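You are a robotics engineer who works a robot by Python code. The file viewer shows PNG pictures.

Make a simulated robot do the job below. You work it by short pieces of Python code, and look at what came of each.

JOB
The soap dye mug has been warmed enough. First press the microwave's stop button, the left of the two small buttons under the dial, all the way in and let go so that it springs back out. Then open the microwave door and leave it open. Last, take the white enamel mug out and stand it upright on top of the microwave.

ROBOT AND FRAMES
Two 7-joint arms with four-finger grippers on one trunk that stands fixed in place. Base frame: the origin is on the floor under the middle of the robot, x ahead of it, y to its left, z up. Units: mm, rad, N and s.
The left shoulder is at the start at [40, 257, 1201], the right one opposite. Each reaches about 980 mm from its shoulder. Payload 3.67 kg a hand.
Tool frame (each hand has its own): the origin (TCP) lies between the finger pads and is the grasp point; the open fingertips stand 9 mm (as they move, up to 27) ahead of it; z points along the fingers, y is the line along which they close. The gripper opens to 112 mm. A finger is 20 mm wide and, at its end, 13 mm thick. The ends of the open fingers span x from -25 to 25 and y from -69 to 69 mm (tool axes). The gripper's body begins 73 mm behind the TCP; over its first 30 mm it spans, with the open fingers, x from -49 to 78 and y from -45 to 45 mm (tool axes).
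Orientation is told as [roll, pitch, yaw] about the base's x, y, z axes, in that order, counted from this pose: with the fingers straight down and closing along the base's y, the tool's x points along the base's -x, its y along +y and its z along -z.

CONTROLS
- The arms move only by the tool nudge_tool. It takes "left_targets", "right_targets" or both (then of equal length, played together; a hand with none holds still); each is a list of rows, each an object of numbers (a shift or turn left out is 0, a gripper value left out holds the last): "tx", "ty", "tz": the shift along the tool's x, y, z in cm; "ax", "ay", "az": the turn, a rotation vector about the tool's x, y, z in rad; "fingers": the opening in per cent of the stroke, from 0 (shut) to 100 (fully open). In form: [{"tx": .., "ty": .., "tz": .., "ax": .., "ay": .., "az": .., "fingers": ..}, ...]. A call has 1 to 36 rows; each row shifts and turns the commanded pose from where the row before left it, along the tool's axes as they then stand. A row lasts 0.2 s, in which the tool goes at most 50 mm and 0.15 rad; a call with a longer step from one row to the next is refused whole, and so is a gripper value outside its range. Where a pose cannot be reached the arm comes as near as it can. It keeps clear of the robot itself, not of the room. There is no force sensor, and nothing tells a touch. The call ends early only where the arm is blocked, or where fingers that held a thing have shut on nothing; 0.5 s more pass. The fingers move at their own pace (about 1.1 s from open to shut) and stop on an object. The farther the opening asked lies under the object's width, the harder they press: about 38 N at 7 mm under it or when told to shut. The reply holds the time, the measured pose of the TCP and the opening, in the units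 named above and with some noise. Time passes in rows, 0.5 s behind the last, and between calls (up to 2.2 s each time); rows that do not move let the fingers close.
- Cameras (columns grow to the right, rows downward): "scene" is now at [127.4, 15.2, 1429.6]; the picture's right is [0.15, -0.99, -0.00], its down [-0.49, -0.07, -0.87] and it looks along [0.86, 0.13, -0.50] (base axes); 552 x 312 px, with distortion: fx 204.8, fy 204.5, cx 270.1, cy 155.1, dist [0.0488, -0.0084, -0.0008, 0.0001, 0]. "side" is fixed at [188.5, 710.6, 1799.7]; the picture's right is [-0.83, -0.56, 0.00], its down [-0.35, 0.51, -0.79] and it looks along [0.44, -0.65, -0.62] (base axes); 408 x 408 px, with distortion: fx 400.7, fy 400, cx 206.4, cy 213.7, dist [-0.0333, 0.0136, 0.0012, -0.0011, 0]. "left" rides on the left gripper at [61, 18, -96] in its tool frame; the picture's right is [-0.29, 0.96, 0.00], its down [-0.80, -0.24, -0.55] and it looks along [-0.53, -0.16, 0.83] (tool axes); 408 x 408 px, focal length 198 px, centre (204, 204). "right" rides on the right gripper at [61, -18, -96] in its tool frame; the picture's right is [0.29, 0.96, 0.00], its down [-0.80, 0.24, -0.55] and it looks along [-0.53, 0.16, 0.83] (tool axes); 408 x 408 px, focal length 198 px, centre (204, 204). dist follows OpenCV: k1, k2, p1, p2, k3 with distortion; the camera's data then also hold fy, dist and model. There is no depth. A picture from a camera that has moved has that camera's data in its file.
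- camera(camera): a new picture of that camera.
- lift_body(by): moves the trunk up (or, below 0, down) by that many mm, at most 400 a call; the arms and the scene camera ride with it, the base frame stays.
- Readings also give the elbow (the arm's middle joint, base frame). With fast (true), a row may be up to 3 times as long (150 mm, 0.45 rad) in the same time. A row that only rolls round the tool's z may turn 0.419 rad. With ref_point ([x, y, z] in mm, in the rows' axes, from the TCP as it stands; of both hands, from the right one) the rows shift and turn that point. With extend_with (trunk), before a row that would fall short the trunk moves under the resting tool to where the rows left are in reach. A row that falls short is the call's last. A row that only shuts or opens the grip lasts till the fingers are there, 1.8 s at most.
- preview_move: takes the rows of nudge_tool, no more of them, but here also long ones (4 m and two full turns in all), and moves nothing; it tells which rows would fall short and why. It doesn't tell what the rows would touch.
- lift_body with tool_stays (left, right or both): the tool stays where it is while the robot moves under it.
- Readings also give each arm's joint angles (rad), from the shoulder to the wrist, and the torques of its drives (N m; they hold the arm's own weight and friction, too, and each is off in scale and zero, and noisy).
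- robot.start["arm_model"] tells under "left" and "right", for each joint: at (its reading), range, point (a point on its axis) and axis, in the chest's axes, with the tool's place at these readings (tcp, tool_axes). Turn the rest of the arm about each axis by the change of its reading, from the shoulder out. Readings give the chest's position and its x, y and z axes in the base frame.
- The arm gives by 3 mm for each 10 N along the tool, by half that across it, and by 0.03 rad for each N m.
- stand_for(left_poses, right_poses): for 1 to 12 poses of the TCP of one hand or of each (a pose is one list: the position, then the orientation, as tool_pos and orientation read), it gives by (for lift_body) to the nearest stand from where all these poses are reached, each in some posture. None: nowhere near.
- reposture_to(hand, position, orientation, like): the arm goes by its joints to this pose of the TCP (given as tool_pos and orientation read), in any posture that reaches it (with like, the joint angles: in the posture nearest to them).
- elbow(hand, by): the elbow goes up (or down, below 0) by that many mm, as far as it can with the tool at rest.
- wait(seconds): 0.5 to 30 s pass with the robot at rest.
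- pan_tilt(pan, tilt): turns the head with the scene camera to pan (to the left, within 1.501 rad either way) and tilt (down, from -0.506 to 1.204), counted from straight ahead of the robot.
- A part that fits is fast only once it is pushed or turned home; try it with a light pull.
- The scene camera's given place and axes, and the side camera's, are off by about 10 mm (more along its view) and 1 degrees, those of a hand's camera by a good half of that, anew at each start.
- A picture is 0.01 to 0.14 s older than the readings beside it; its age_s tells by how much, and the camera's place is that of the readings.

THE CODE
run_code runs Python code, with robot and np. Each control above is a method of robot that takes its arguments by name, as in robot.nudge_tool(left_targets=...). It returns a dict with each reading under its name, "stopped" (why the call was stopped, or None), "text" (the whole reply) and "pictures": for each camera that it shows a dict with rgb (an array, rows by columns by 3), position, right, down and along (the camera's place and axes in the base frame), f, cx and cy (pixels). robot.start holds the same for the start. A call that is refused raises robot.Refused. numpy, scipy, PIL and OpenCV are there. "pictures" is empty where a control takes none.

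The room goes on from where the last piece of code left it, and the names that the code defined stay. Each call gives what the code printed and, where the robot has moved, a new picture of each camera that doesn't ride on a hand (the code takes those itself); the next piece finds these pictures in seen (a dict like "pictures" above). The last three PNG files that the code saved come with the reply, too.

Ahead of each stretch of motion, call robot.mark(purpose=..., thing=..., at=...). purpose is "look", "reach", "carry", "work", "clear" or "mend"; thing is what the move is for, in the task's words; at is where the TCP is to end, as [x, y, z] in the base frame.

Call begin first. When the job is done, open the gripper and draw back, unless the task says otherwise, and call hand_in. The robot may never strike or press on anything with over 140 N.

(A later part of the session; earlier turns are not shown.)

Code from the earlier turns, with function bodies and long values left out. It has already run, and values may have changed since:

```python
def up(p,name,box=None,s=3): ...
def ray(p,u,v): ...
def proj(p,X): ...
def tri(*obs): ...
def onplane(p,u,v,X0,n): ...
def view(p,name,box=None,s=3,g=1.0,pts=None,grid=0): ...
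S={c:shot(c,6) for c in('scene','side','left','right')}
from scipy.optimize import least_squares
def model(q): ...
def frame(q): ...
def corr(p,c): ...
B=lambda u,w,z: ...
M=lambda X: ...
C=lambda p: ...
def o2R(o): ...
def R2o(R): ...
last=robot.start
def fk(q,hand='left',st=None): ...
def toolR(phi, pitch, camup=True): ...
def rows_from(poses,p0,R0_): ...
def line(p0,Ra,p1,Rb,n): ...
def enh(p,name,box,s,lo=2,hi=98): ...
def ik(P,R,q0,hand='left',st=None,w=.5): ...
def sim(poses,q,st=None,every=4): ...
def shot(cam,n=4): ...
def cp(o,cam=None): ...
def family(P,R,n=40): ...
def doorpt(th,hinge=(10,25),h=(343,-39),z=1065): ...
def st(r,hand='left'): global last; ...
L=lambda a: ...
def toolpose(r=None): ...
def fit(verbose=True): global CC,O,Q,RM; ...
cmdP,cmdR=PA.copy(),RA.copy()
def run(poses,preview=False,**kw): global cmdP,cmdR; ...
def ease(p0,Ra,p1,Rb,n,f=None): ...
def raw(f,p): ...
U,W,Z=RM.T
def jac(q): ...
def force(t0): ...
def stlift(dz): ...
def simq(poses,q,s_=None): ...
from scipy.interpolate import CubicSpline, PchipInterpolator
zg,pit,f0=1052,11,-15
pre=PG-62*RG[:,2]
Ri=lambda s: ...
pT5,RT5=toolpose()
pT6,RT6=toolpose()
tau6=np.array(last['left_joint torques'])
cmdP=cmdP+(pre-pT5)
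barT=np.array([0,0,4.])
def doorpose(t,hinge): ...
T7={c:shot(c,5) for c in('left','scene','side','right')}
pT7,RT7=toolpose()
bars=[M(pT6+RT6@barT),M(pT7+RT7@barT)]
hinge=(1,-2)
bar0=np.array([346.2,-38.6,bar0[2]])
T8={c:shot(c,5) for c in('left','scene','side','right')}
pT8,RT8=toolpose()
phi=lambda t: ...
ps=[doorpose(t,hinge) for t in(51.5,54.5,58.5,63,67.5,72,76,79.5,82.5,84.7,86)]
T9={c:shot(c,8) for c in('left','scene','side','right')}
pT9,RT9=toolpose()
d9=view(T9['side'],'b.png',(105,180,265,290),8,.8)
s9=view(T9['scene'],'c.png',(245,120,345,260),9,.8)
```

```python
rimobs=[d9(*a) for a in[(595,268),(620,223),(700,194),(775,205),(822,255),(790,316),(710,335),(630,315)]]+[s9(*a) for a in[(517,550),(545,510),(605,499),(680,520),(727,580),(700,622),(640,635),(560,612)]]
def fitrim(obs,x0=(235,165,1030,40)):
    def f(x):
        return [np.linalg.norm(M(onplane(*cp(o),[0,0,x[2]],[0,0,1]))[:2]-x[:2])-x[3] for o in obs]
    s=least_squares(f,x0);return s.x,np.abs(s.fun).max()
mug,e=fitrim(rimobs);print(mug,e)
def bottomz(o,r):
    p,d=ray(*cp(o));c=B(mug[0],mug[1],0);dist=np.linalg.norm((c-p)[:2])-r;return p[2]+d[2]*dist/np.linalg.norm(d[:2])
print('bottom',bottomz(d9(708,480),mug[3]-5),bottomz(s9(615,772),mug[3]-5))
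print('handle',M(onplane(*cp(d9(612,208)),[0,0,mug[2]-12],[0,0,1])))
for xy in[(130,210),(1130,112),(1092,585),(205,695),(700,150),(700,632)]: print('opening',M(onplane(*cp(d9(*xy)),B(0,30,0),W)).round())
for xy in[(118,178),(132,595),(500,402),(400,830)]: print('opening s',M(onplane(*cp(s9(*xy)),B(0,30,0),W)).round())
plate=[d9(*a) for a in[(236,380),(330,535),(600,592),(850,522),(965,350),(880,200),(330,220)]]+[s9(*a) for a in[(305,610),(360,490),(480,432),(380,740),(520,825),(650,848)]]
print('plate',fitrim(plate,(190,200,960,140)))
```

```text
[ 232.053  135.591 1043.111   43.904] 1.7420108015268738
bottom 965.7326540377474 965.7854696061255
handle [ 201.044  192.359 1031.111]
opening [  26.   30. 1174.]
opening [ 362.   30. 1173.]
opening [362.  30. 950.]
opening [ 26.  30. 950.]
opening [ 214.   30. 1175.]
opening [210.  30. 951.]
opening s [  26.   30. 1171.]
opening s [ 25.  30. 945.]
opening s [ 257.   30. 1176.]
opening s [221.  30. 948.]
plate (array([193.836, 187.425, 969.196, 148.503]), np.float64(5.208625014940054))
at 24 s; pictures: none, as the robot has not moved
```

```python
def spline(keys,vmax=40,acc=10,rmax=.1):
    # keys: (u,w,z,phi,pitch); smooth path with a trapezoid pace, one pose a row
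    K=np.array(keys,float);d=np.r_[0,np.cumsum(np.linalg.norm(np.diff(K[:,:3],axis=0),axis=1))]
    f=PchipInterpolator(d,K);s=np.linspace(0,d[-1],800);X=f(s)
    ds=np.maximum(np.linalg.norm(np.diff(X[:,:3],axis=0),axis=1),np.radians(np.linalg.norm(np.diff(X[:,3:],axis=0),axis=1))*vmax/rmax)
    a=np.r_[0,np.cumsum(ds)]
    for n in range(2,80):
        i=np.arange(n);v=np.minimum(vmax,acc*np.minimum(i+.7,n-i-.3))
        if v.sum()>=a[-1]:break
    t=np.cumsum(v)/v.sum()*a[-1]
    return [(B(*x[:3]),toolR(x[3],x[4])) for x in f(np.interp(t,a,s))]
m0=M(pT9);f9=phi(86);dr=np.array([np.sin(np.radians(f9)),np.cos(np.radians(f9)),0])
keys=[(*m0,f9,pit),(*(m0-35*dr),f9,pit),(*(m0-68*dr),f9,pit),(-22,-445,1055,24,11),(60,-447,1055,18,11),(145,-405,1052,12,11),(205,-320,1048,6,12),(235,-210,1040,0,14),(245,-90,1028,-4,18),(242,20,1018,-5,20)]
sp=spline(keys,42,10)
ps=[(pT9,cmdR,None),(pT9,cmdR,21)][1:]+[(P,R,100 if M(P)[0]>190 else 21) for P,R in sp]
ps=[ps[0]]+ps
sim(ps,np.array(last['left_joint angles']),every=2)
def doorgap(P,R,op):
    pts=np.array([[x,s*(op/2+y),z] for x in(-25,25) for s in(-1,1) for y,z in[(0,26),(13,26),(13,0),(20,-22)]]+[[x,y,z] for x in(-49,78) for y in(-45,45) for z in(-73,-130)])
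    m=M(P+pts@R.T)[:,:2]-hinge;t=np.radians(86);a=m@[np.cos(t),-np.sin(t)];b=m@[np.sin(t),np.cos(t)]
    return np.hypot(np.maximum(0,np.maximum(-a,a-374)),np.maximum(0,np.maximum(2-b,b-32))).min()
print([round(doorgap(P,R,f*1.12)) for P,R,f in ps])
run(ps,True)
```

```text
1 tcp [ -15. -355. 1056.] q [ 0.42  0.99 -0.27  1.13 -0.75  1.48 -1.6 ] e 0.0 elb [ 240. -735. 1133.] wr [-113. -549. 1098.]
3 tcp [ -25. -376. 1056.] q [ 0.43  1.01 -0.27  1.08 -0.74  1.53 -1.62] e 0.0 elb [ 238. -737. 1137.] wr [-124. -570. 1098.]
5 tcp [ -40. -431. 1055.] q [ 0.38  1.06 -0.23  1.01 -0.7   1.61 -1.67] e 0.0 elb [ 241. -755. 1148.] wr [-135. -626. 1098.]
7 tcp [  36. -447. 1055.] q [-0.3   1.08  0.29  1.49 -0.64  1.33 -1.6 ] e 0.0 elb [ 313. -842. 1142.] wr [ -37. -652. 1097.]
9 tcp [ 113. -428. 1054.] q [-0.6   0.92  0.52  1.84 -0.76  1.12 -1.5 ] e 0.0 elb [ 382. -876. 1120.] wr [  59. -639. 1096.]
11 tcp [ 174. -375. 1051.] q [-0.68  0.87  0.48  2.08 -0.87  0.85 -1.41] e 0.0 elb [ 407. -885. 1116.] wr [ 138. -589. 1094.]
13 tcp [ 211. -303. 1047.] q [-0.61  0.98  0.25  2.2  -1.01  0.51 -1.26] e 0.0 elb [ 372. -876. 1128.] wr [ 193. -519. 1094.]
15 tcp [ 233. -225. 1041.] q [-0.24  1.06 -0.18  2.21 -1.59  0.27 -0.66] e 0.0 elb [ 316. -831. 1122.] wr [ 230. -441. 1094.]
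17 tcp [ 242. -145. 1034.] q [-0.01  0.68 -0.31  2.13 -2.18  0.55 -0.3 ] e 0.0 elb [ 352. -739. 1022.] wr [ 252. -358. 1095.]
19 tcp [ 245.  -65. 1026.] q [ 0.18  0.46 -0.42  1.97 -2.41  0.68 -0.22] e 0.0 elb [ 361. -648.  991.] wr [ 261. -274. 1096.]
21 tcp [ 243.   -3. 1020.] q [ 0.31  0.32 -0.48  1.8  -2.49  0.7  -0.21] e 0.0 elb [ 362. -584.  988.] wr [ 262. -211. 1095.]
23 tcp [ 242.   20. 1018.] q [ 0.36  0.28 -0.5   1.73 -2.5   0.7  -0.21] e 0.0 elb [ 361. -561.  991.] wr [ 260. -187. 1094.]
[6, 6, 9, 18, 32, 52, 49, 36, 36, 43, 67, 79, 58, 78, 93, 106, 114, 122, 128, 131, 133, 134, 134, 134]
24 rows; max step 4.0572786037647806 0.06268682476459761
every row is in reach
at 24 s; pictures: scene, side
```

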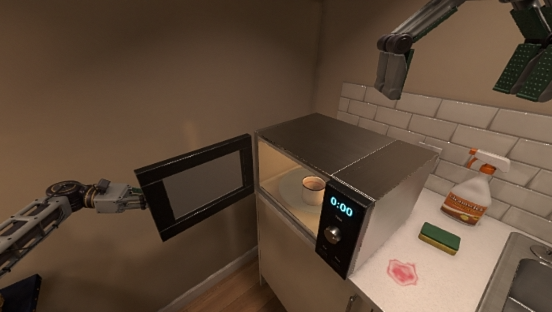

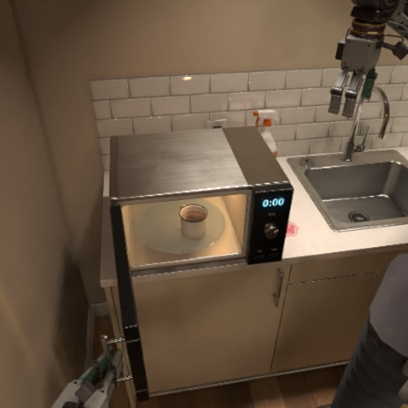

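```python
q9=np.array(last['left_joint angles'])
def mk(pa,pb,pc,pd):
    keys=[(*m0,f9,pit),(*(m0-35*dr),f9,pit),(*(m0-68*dr),f9,pit),(-22,-445,1055,24,10),(60,-447,1053,18,8),(145,-405,1048,12,pa),(205,-320,1042,6,pb),(235,-210,1034,0,pc),(245,-90,1025,-4,pd),(242,20,1018,-5,20)]
    return spline(keys,42,10)
carry=spline([(242,20,1018,-5,20),(232,135,1007,-5,20)])+spline([(232,135,1025,-5,20),(240,-70,1040,-5,20),(240,-90,1150,-5,20),(240,-70,1270,-5,20),(230,150,1240,-5,20)])
for v in[(5,5,7,14),(6,7,9,15),(7,8,11,16),(4,3,5,13),(8,9,12,17)]:
    sp=mk(*v);T=simq(sp,q9);T2_=simq(carry,T[-1,:7])
    print(v,T[-1].round(2),'step',np.abs(np.diff(T[:,:7],axis=0)).max(0).round(2),'j5',T[:,4].min().round(2),T[:,4].max().round(2),'carry',T2_[-1].round(2),np.abs(np.diff(T2_[:,:7],axis=0)).max().round(2))
```

```text
(5, 5, 7, 14) [ 0.33  0.23 -0.45  1.73 -2.51  0.73 -0.27  0.  ] step [0.37 0.21 0.26 0.24 0.61 0.19 0.54] j5 -2.51 -0.59 carry [ 0.91  0.02 -0.51  1.41 -2.55  0.97 -0.08  0.  ] 0.12
(6, 7, 9, 15) [ 0.34  0.23 -0.46  1.73 -2.51  0.72 -0.27  0.  ] step [0.37 0.23 0.26 0.24 0.7  0.2  0.57] j5 -2.51 -0.59 carry [ 0.91  0.02 -0.52  1.41 -2.55  0.96 -0.07  0.  ] 0.12
(7, 8, 11, 16) [ 0.34  0.25 -0.48  1.73 -2.5   0.71 -0.24  0.  ] step [0.37 0.31 0.32 0.24 0.77 0.23 0.6 ] j5 -2.5 -0.59 carry [ 0.92  0.04 -0.53  1.41 -2.54  0.96 -0.06  0.  ] 0.12
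(4, 3, 5, 13) [ 0.33  0.21 -0.44  1.73 -2.51  0.73 -0.29  0.  ] step [0.37 0.4  0.34 0.24 0.93 0.34 0.68] j5 -2.51 -0.6 carry [ 0.91  0.01 -0.5   1.41 -2.56  0.97 -0.09  0.  ] 0.12
(8, 9, 12, 17) [ 0.35  0.27 -0.49  1.73 -2.5   0.7  -0.23  0.  ] step [0.37 0.34 0.35 0.24 0.8  0.27 0.6 ] j5 -2.5 -0.59 carry [ 0.93  0.05 -0.55  1.41 -2.53  0.95 -0.05  0.  ] 0.12
at 24 s; pictures: none, as the robot has not moved
```

```python
def mk(pa,dz):
    keys=[(*m0,f9,pit),(*(m0-35*dr),f9,pit),(*(m0-68*dr),f9,pit),(-22,-445,1055+dz*.15,24,11+(pa-11)*.2),(60,-447,1053+dz*.5,18,11+(pa-11)*.6),(145,-405,1048+dz*.9,12,pa),(205,-320,1042+dz,6,pa),(235,-210,1034+dz*.8,0,pa),(245,-90,1025+dz*.35,-4,(pa+20)/2),(242,20,1018,-5,20)]
    return spline(keys,42,10)
for pa in(0,14,17,20,24):
  for dz in(-40,0,40):
    sp=mk(pa,dz);T=simq(sp,q9)
    print(pa,dz,T[-1].round(2),'step',np.abs(np.diff(T[:,:7],axis=0)).max(0).round(2),'j5',T[:,4].min().round(2),T[:,4].max().round(2))
```

```text
0 -40 [ 1.19  0.72 -1.61  1.73  0.05 -0.36 -1.86  0.  ] step [0.42 0.16 0.43 0.22 0.31 0.25 0.12] j5 -0.96 0.05
0 0 [ 0.3   0.16 -0.4   1.73 -2.51  0.76 -0.35  0.  ] step [0.36 0.19 0.24 0.23 0.76 0.17 0.64] j5 -2.51 -0.57
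0 40 [ 0.31  0.18 -0.41  1.73 -2.51  0.75 -0.33  0.  ] step [0.37 0.31 0.26 0.25 0.84 0.24 0.64] j5 -2.51 -0.58
14 -40 [ 0.35  0.26 -0.48  1.73 -2.5   0.71 -0.23  0.  ] step [0.36 0.27 0.31 0.24 0.61 0.19 0.45] j5 -2.5 -0.61
14 0 [ 0.35  0.27 -0.49  1.73 -2.5   0.7  -0.22  0.  ] step [0.38 0.21 0.28 0.26 0.44 0.19 0.41] j5 -2.5 -0.62
14 40 [ 0.36  0.28 -0.51  1.73 -2.5   0.69 -0.2   0.  ] step [0.39 0.19 0.3  0.27 0.52 0.23 0.42] j5 -2.5 -0.62
17 -40 [ 0.35  0.26 -0.49  1.73 -2.5   0.71 -0.23  0.  ] step [0.37 0.19 0.27 0.25 0.47 0.18 0.42] j5 -2.5 -0.62
17 0 [ 0.36  0.28 -0.5   1.73 -2.5   0.69 -0.21  0.  ] step [0.38 0.18 0.29 0.26 0.5  0.2  0.41] j5 -2.5 -0.62
17 40 [ 0.38  0.31 -0.53  1.73 -2.5   0.68 -0.17  0.  ] step [0.39 0.22 0.31 0.27 0.53 0.25 0.4 ] j5 -2.5 -0.62
20 -40 [ 0.36  0.28 -0.5   1.73 -2.5   0.7  -0.21  0.  ] step [0.37 0.18 0.28 0.25 0.48 0.18 0.38] j5 -2.5 -0.63
20 0 [ 0.37  0.3  -0.53  1.73 -2.5   0.68 -0.18  0.  ] step [0.38 0.21 0.3  0.27 0.45 0.19 0.34] j5 -2.5 -0.63
20 40 [ 0.39  0.33 -0.56  1.73 -2.5   0.66 -0.14  0.  ] step [0.39 0.28 0.32 0.28 0.52 0.28 0.36] j5 -2.5 -0.63
24 -40 [ 0.37  0.29 -0.52  1.73 -2.5   0.69 -0.19  0.  ] step [0.37 0.18 0.29 0.26 0.35 0.19 0.32] j5 -2.5 -0.64
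24 0 [ 0.38  0.31 -0.54  1.73 -2.5   0.67 -0.16  0.  ] step [0.39 0.18 0.31 0.28 0.33 0.19 0.31] j5 -2.5 -0.64
24 40 [ 0.4   0.35 -0.57  1.73 -2.51  0.65 -0.12  0.  ] step [0.4  0.2  0.33 0.29 0.34 0.19 0.29] j5 -2.51 -0.65
at 24 s; pictures: none, as the robot has not moved
```

```python
RH=cmdR.copy();Pout=B(*(m0-78*dr))
ps=[(pT9,RH,21),(pT9,RH,21)]+ease(pT9,RH,Pout,RH,5,21)
assert run(ps,True)
robot.mark(purpose='clear',thing="microwave door",at=L(Pout))
run(ps)
TA={c:shot(c,3) for c in('left','scene')}
view(TA['left'],'a.png',None,2,.6)
dp=lambda t:[doorpt(t,hinge=hinge,h=(372,w),z=z) for w in(0,28) for z in(Q['zb'],Q['zt'])]
view(C(TA['scene']),'b.png',(40,110,280,260),5,.7,pts=dp(86))
```

```text
7 rows; max step 2.410332556124589 0.0
every row is in reach
stopped None clock 26.6
tcp [573.1, 534.0, 1056.3] M [ -49.9 -426.3 1056.3] z [ 0.45   0.873 -0.188] x [0.085 0.168 0.982] open 23.6
q [0.454, 1.038, -0.253, 0.953, -0.728, 1.651, -1.667] tau [16.52, 20.89, 8.92, 5.58, 1.61, 0.12, -0.03] elb [ 237. -741. 1150.] chest [4.0, 2.3, 1301.2]
err M [ 0.3 -1.7  0.7] rot [ 0.002 -0.003 -0.006]
["left joints allow a turn about the tool's z of: [1.396, -4.887]"]
at 27 s; pictures: scene, side, a.png, b.png
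```

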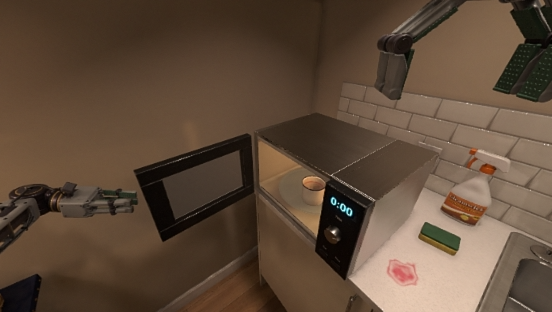

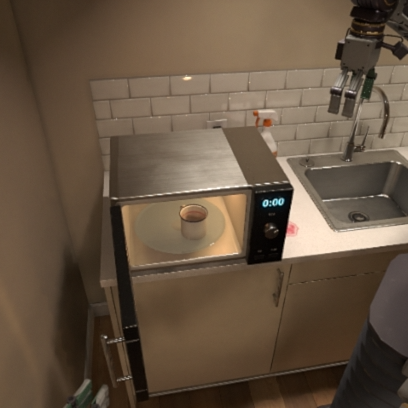

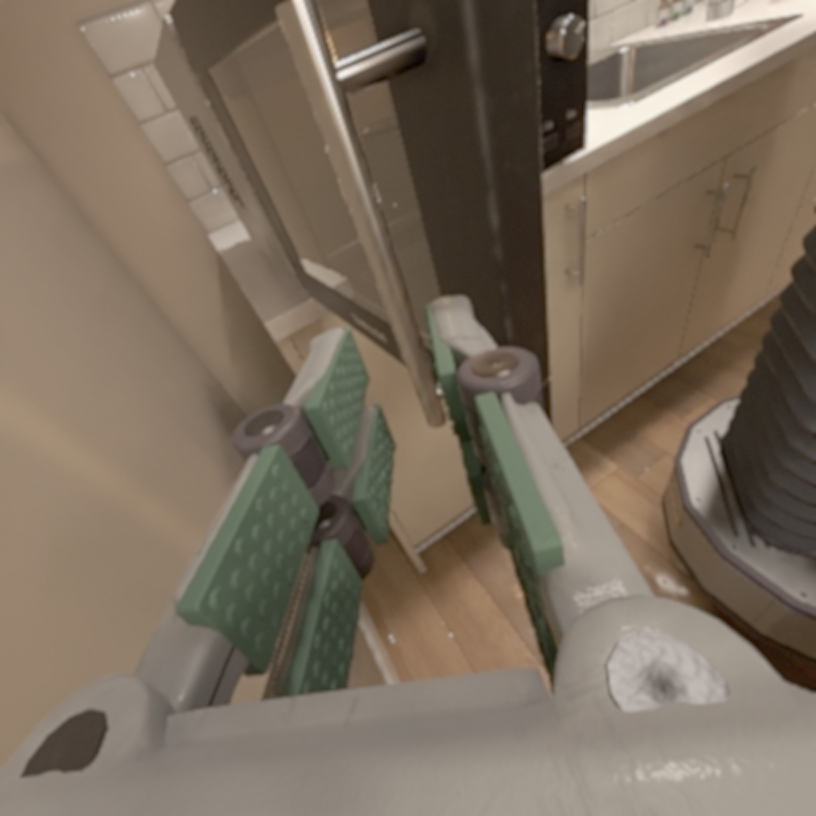

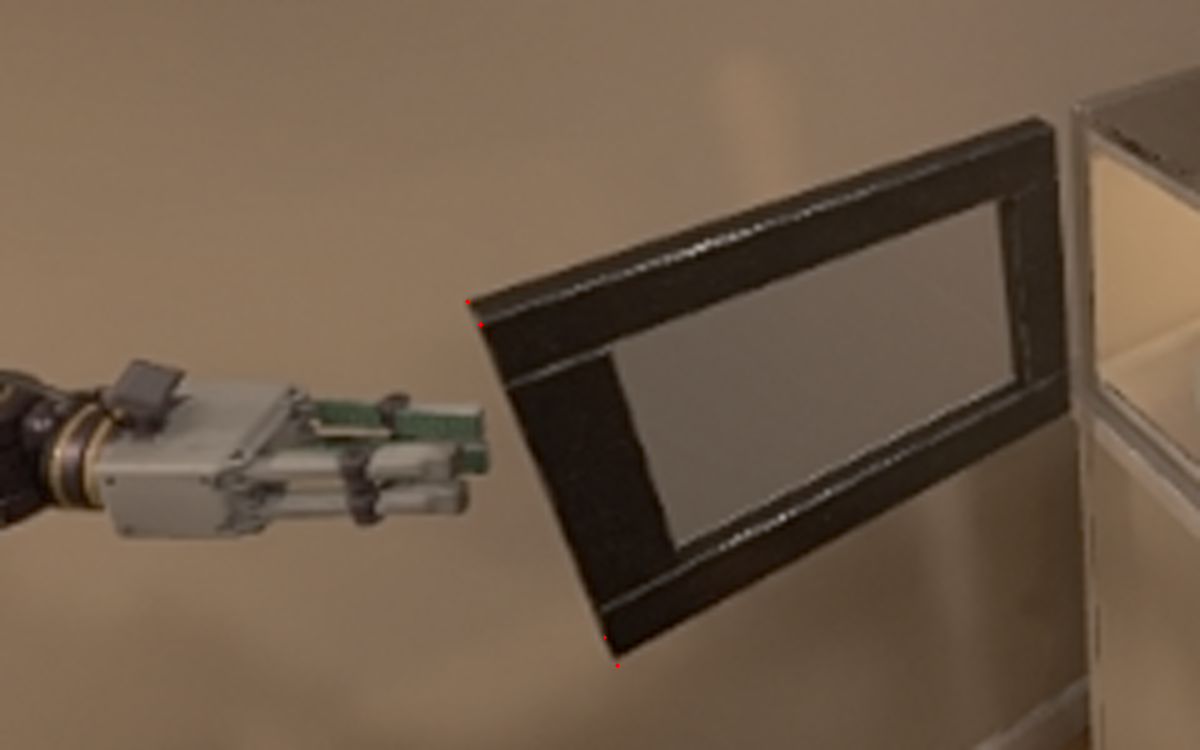

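```python
keys=[(*M(cmdP),f9,pit),(-5,-443,1047,23,8),(60,-445,1032,18,4),(145,-405,1010,12,-1),(205,-320,1000,6,-1),(235,-210,1001,0,-1),(245,-90,1012,-4,10),(242,20,1018,-5,20)]
ps=[(P,R,100 if M(P)[0]>190 else 21) for P,R in spline(keys,40,10)]
T=simq(ps,np.array(last['left_joint angles']));print(T[-1].round(2),np.abs(np.diff(T[:,:7],axis=0)).max(0).round(2))
g=[round(doorgap(P,R,f*1.12)) for P,R,f in ps];print(g);assert min(g)>25
assert run(ps,True)
robot.mark(purpose='reach',thing="white enamel mug",at=L(ps[-1][0]))
run(ps)
TB={c:shot(c,5) for c in('left','scene','side')};pTB,RTB=toolpose()
circ=lambda u,w,z,r,n=24:[B(u+r*np.cos(a),w+r*np.sin(a),z) for a in np.arange(n)*2*np.pi/n]
lB=view(C(TB['left']),'a.png',None,3,.8,pts=circ(*mug)+circ(mug[0],mug[1],966,39))
lB2=view(TB['left'],'b.png',(130,20,270,170),8,.8)
view(TB['side'],'c.png',(105,180,265,310),7,.8)
```

```text
[ 0.3   0.16 -0.4   1.73 -2.51  0.76 -0.35  0.  ] [0.26 0.2  0.2  0.17 0.76 0.21 0.72]
[53, 50, 47, 37, 37, 38, 56, 74, 87, 68, 84, 98, 108, 116, 123, 128, 131, 133, 134, 134, 134]
21 rows; max step 3.8277067318679876 0.08021596836035366
every row is in reach
stopped None clock 33.0
tcp [679.4, 12.6, 1018.4] M [ 242.8   18.1 1018.4] z [-0.08   0.937 -0.339] x [-0.027  0.338  0.941] open 112.1
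q [1.08, 0.737, -1.468, 1.758, 0.161, -0.372, -2.054] tau [22.68, 1.88, 12.64, 5.07, -0.49, 0.85, -0.04] elb [ 197. -578. 1172.] chest [5.6, -0.2, 1301.4]
err M [ 0.8 -1.9  0.4] rot [ 0.003  0.002 -0.003]
["left joints allow a turn about the tool's z of: [2.443, -4.189]"]
at 33 s; pictures: scene, side, a.png, b.png, c.png
```

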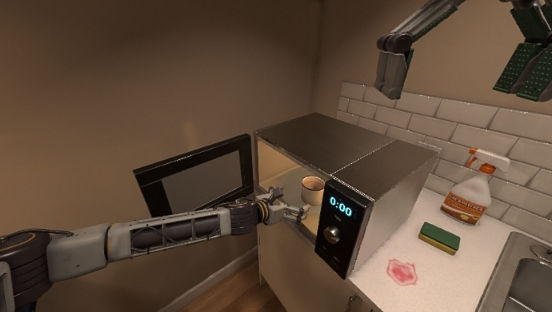

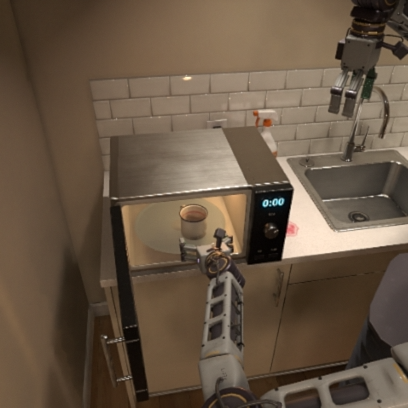

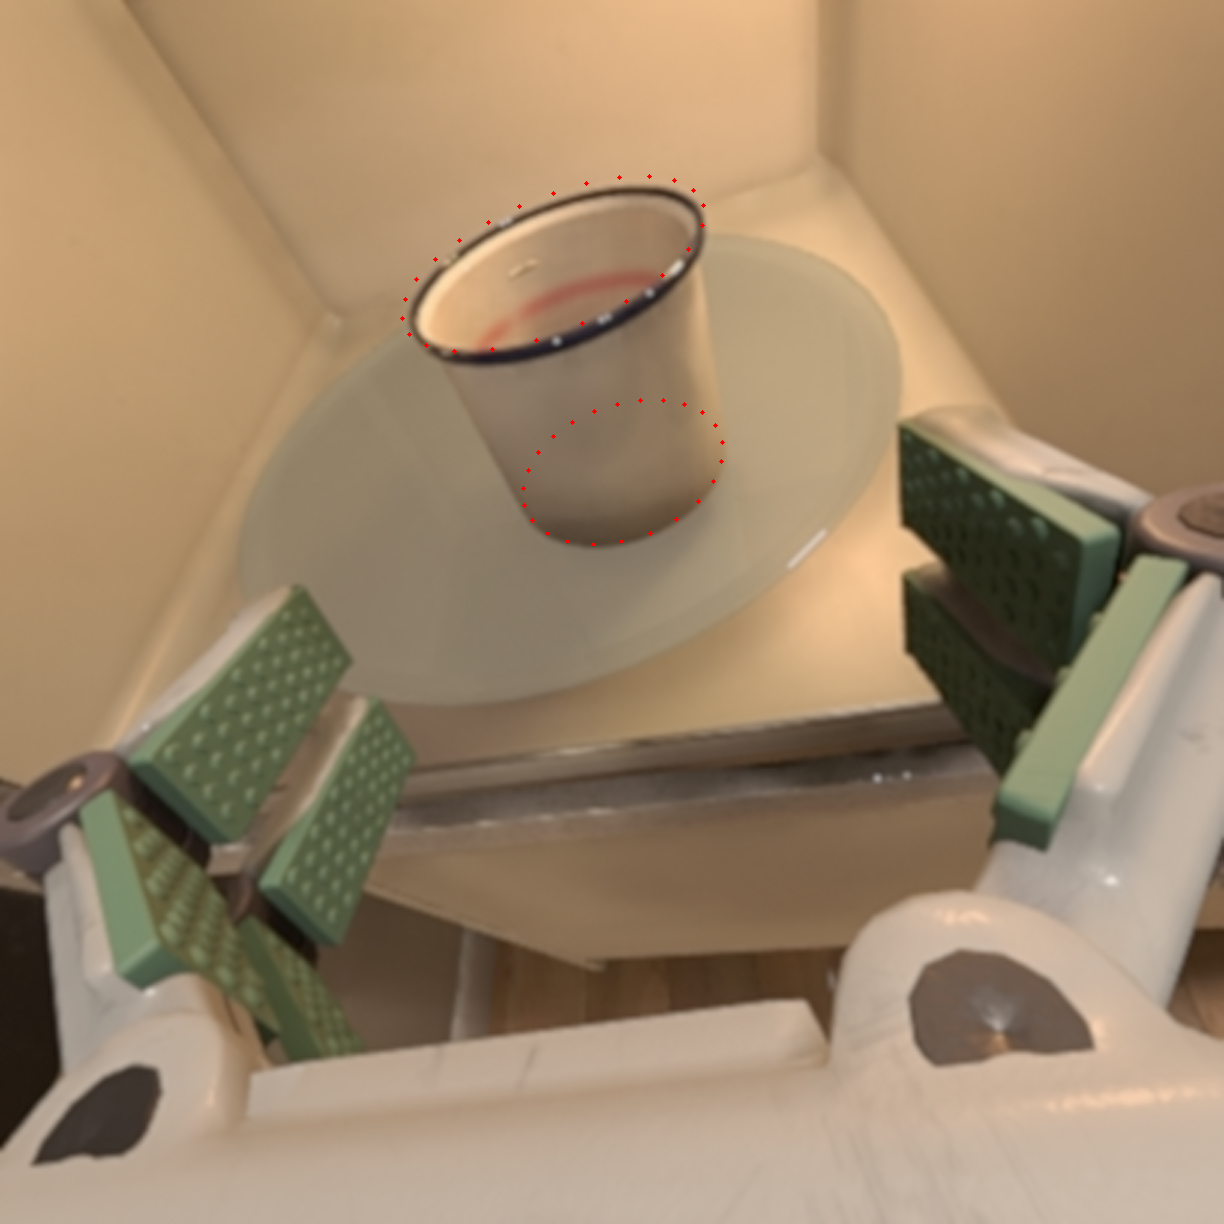

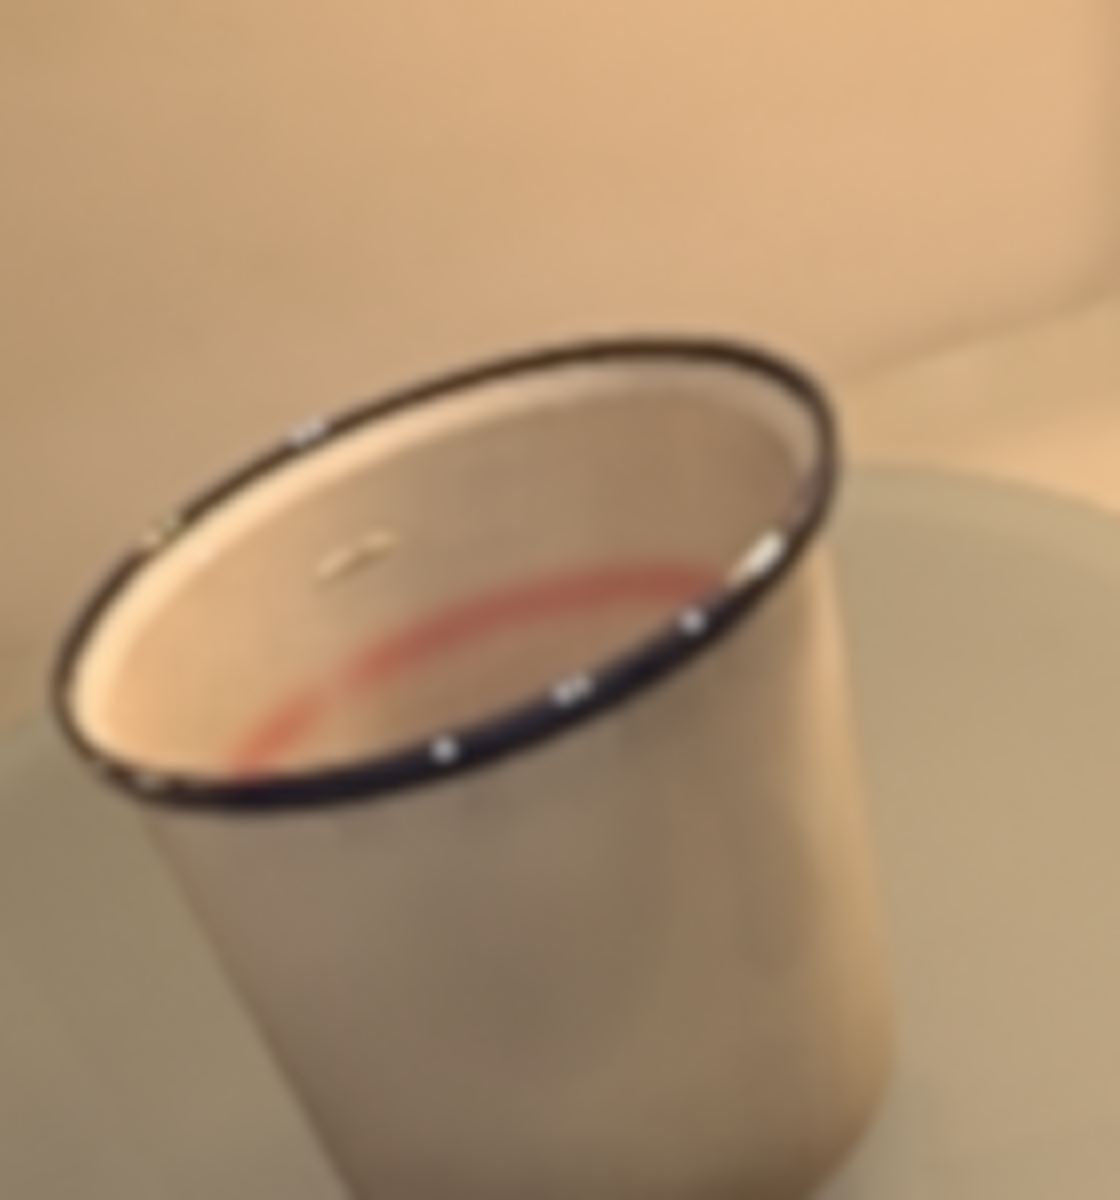

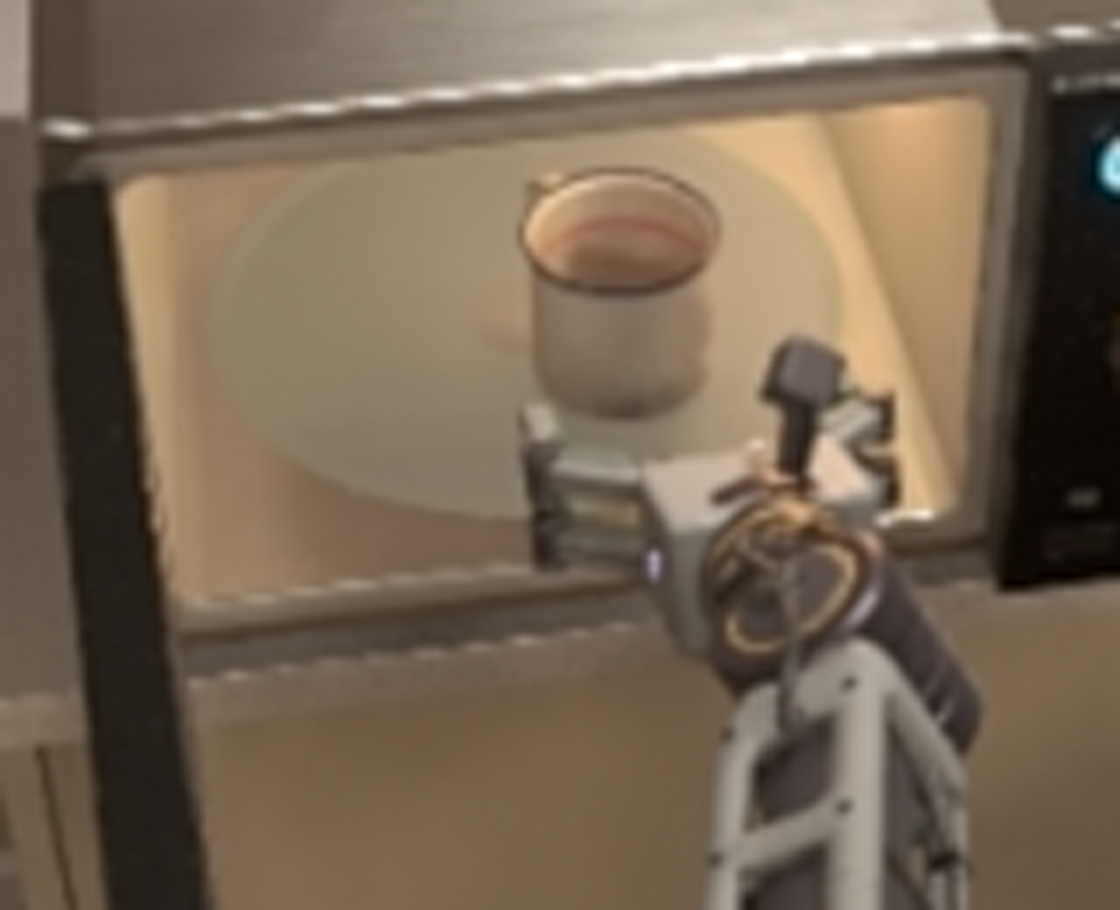

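```python
rimB=[lB2(*a) for a in[(62,690),(130,572),(305,437),(500,365),(660,347),(780,375),(828,460),(770,555),(572,692),(400,768),(240,797),(110,770)]]
mug,e=fitrim(rimobs+rimB);print(mug,e,'bottom',bottomz((TB['left'],640/3,538/3),38))
assert abs(mug[0]-232)<5 and abs(mug[1]-135)<7
RMg=toolR(-5,20)
PMg=B(mug[0]-.4,mug[1]-.5,1005)
ps=ease(cmdP,cmdR,PMg,RMg,8,100)+[(PMg,RMg,64)]
assert run(ps,True)
robot.mark(purpose='reach',thing="white enamel mug",at=L(PMg))
run(ps)
TC={c:shot(c,5) for c in('left','scene','side')};pTC,RTC=toolpose()
lC=view(C(TC['left']),'a.png',None,3,.8,pts=circ(*mug)+circ(mug[0],mug[1],966,39))
view(TC['scene'],'b.png',(245,120,345,260),8,.8)
view(TC['side'],'c.png',(105,180,265,310),7,.8)
```

```text
[ 230.889  139.828 1039.125   43.774] 3.6700812191050005 bottom 959.0142030081299
9 rows; max step 2.3072937847394273 0.0
every row is in reach
stopped None clock 35.5
tcp [773.6, -66.9, 1004.5] M [ 232.1  140.9 1004.5] z [-0.082  0.936 -0.342] x [-0.03  0.34  0.94] open 80.5
q [1.192, 0.396, -1.552, 1.299, 0.25, -0.26, -2.065] tau [26.9, -0.99, 11.7, 2.71, -0.47, 0.67, -0.15] elb [ 227. -459. 1178.] chest [6.0, -1.0, 1300.6]
err M [ 1.6  1.6 -0.5] rot [0. 0. 0.]
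["left joints allow a turn about the tool's z of: [2.793, -3.665]"]
at 36 s; pictures: scene, side, a.png, b.png, c.png
```

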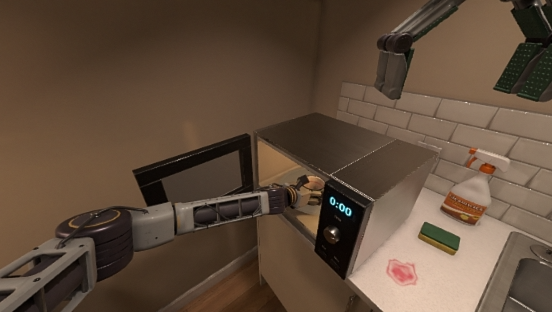

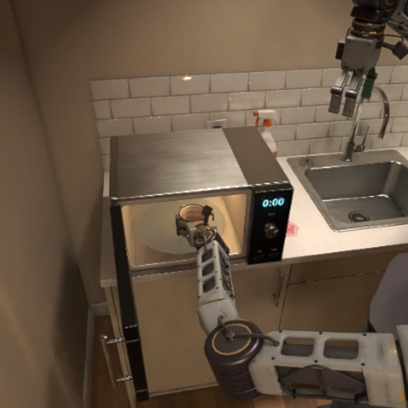

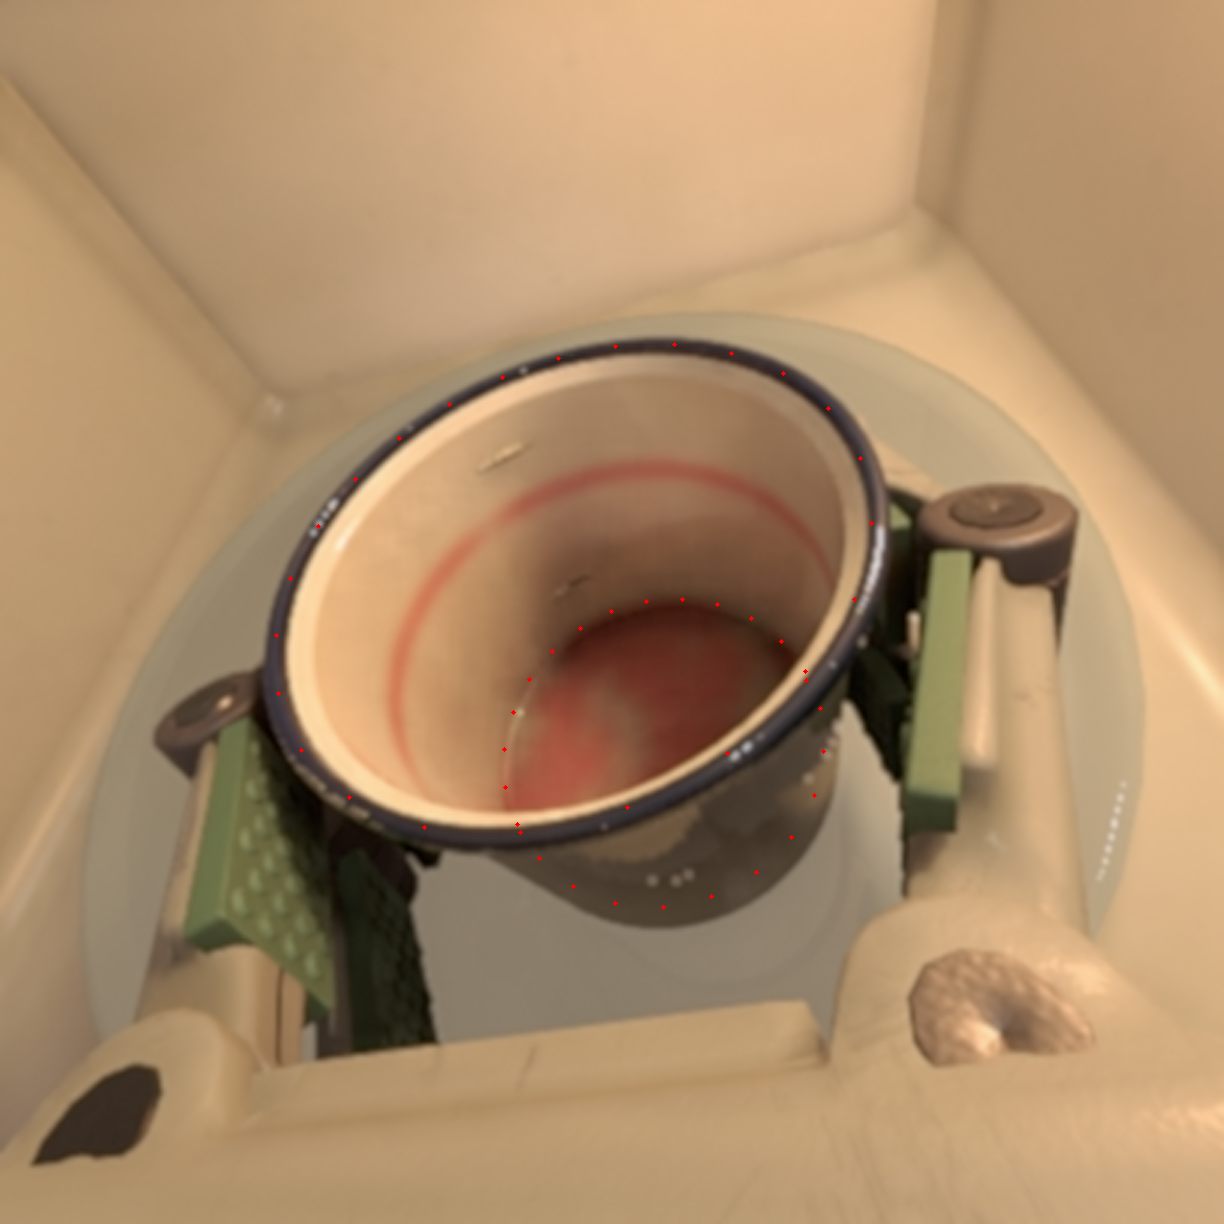

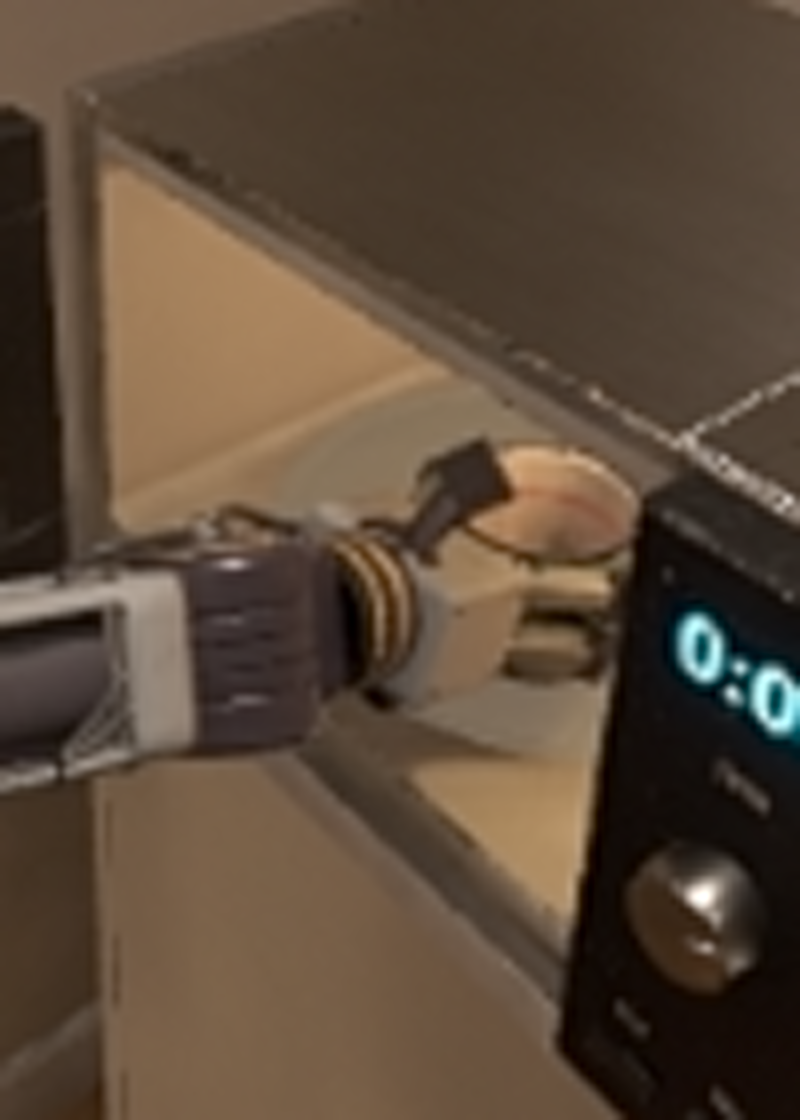

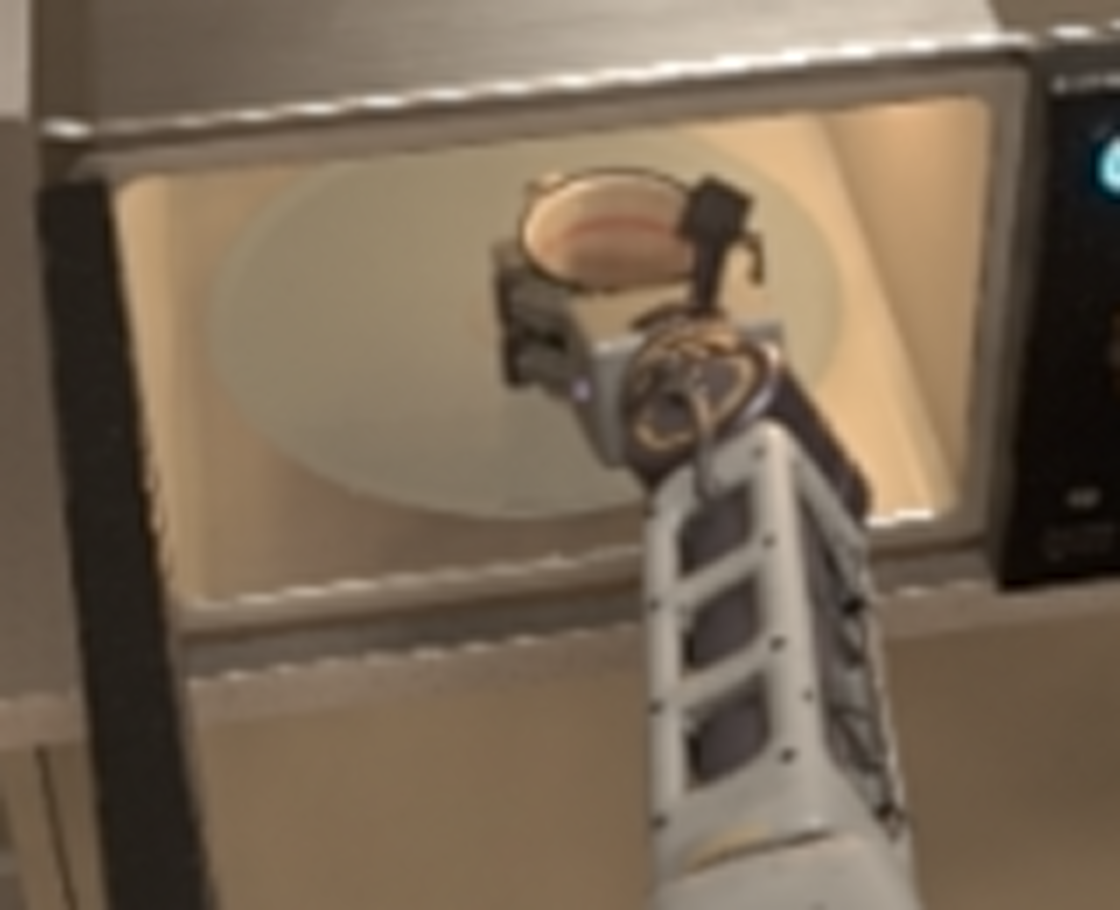

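```python
m=M(cmdP)
keys=[(*m,-5,20),(m[0],m[1]-2,1019,-5,20),(232,115,1027,-5,20),(236,20,1030,-5,20),(240,-50,1048,-5,20),(242,-80,1110,-5,20),(242,-80,1210,-5,20),(241,-55,1268,-5,20),(239,10,1285,-5,20),(237,100,1279,-5,20),(235,155,1267,-5,20),(235,162,1256,-5,20)]
ps=spline(keys,34,7)
T=simq(ps,np.array(last['left_joint angles']));print(T[-1].round(2),np.abs(np.diff(T[:,:7],axis=0)).max(0).round(2))
print(np.array([np.r_[M(p[0]),M(fk(t[:7])[2][3])] for p,t in zip(ps,T)]).round())
assert run(ps,True)
robot.mark(purpose='carry',thing="white enamel mug",at=L(B(235,162,1241)))
run(ps)
TD={c:shot(c,5) for c in('left','scene','side','right')};pTD,RTD=toolpose();tauD=np.array(last['left_joint torques'])
mD=M(pTD)
view(TD['left'],'a.png',None,3,.8)
sD=view(C(TD['scene']),'b.png',(265,90,375,180),10,.7,pts=circ(mD[0]-1,mD[1]-1,mD[2]+34.6,43.8,12)+circ(mD[0]-1,mD[1]-1,mD[2]-43,39,12))
dD=view(C(TD['side']),'c.png',(130,95,250,215),8,.7,pts=circ(mD[0]-1,mD[1]-1,mD[2]+34.6,43.8,12))
```

```text
[ 1.64  0.4  -1.59  1.38  1.   -0.46 -2.47  0.  ] [0.09 0.09 0.02 0.11 0.12 0.03 0.06]
[[ 230.  139. 1010.  225. -456. 1182.]
 [ 231.  136. 1020.  221. -460. 1190.]
 [ 232.  119. 1026.  213. -477. 1191.]
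 [ 233.   95. 1028.  205. -502. 1188.]
 [ 234.   63. 1029.  197. -533. 1186.]
 [ 236.   30. 1029.  192. -565. 1185.]
 [ 237.   -2. 1033.  189. -597. 1188.]
 [ 239.  -34. 1040.  187. -628. 1195.]
 [ 241.  -60. 1058.  186. -654. 1209.]
 [ 242.  -75. 1087.  184. -671. 1229.]
 [ 242.  -80. 1119.  182. -677. 1248.]
 [ 242.  -80. 1151.  180. -678. 1265.]
 [ 242.  -80. 1184.  179. -679. 1282.]
 [ 242.  -80. 1217.  178. -679. 1297.]
 [ 242.  -70. 1248.  176. -669. 1310.]
 [ 241.  -49. 1272.  173. -647. 1321.]
 [ 240.  -18. 1282.  171. -615. 1327.]
 [ 239.   14. 1285.  172. -583. 1330.]
 [ 238.   47. 1284.  175. -552. 1331.]
 [ 238.   79. 1281.  181. -521. 1331.]
 [ 237.  111. 1278.  190. -491. 1331.]
 [ 236.  135. 1274.  198. -469. 1331.]
 [ 235.  152. 1268.  205. -453. 1329.]
 [ 235.  160. 1260.  208. -445. 1325.]
 [ 235.  162. 1256.  209. -444. 1323.]]
25 rows; max step 3.260841218895712 0.0
every row is in reach
stopped None clock 41.5
tcp [786.4, -83.1, 1256.8] M [ 234.5  161.5 1256.8] z [-0.081  0.937 -0.339] x [-0.028  0.338  0.941] open 80.5
q [1.639, 0.414, -1.581, 1.405, 0.981, -0.469, -2.45] tau [30.25, 0.61, 14.4, -0.95, -0.5, 1.55, -0.2] elb [ 208. -450. 1320.] chest [6.3, -0.1, 1300.8]
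err M [-0.5 -0.5  0.8] rot [ 0.003  0.002 -0.002]
["left joints allow a turn about the tool's z of: [3.316, -5.236]"]
at 42 s; pictures: scene, side, a.png, b.png, c.png
```

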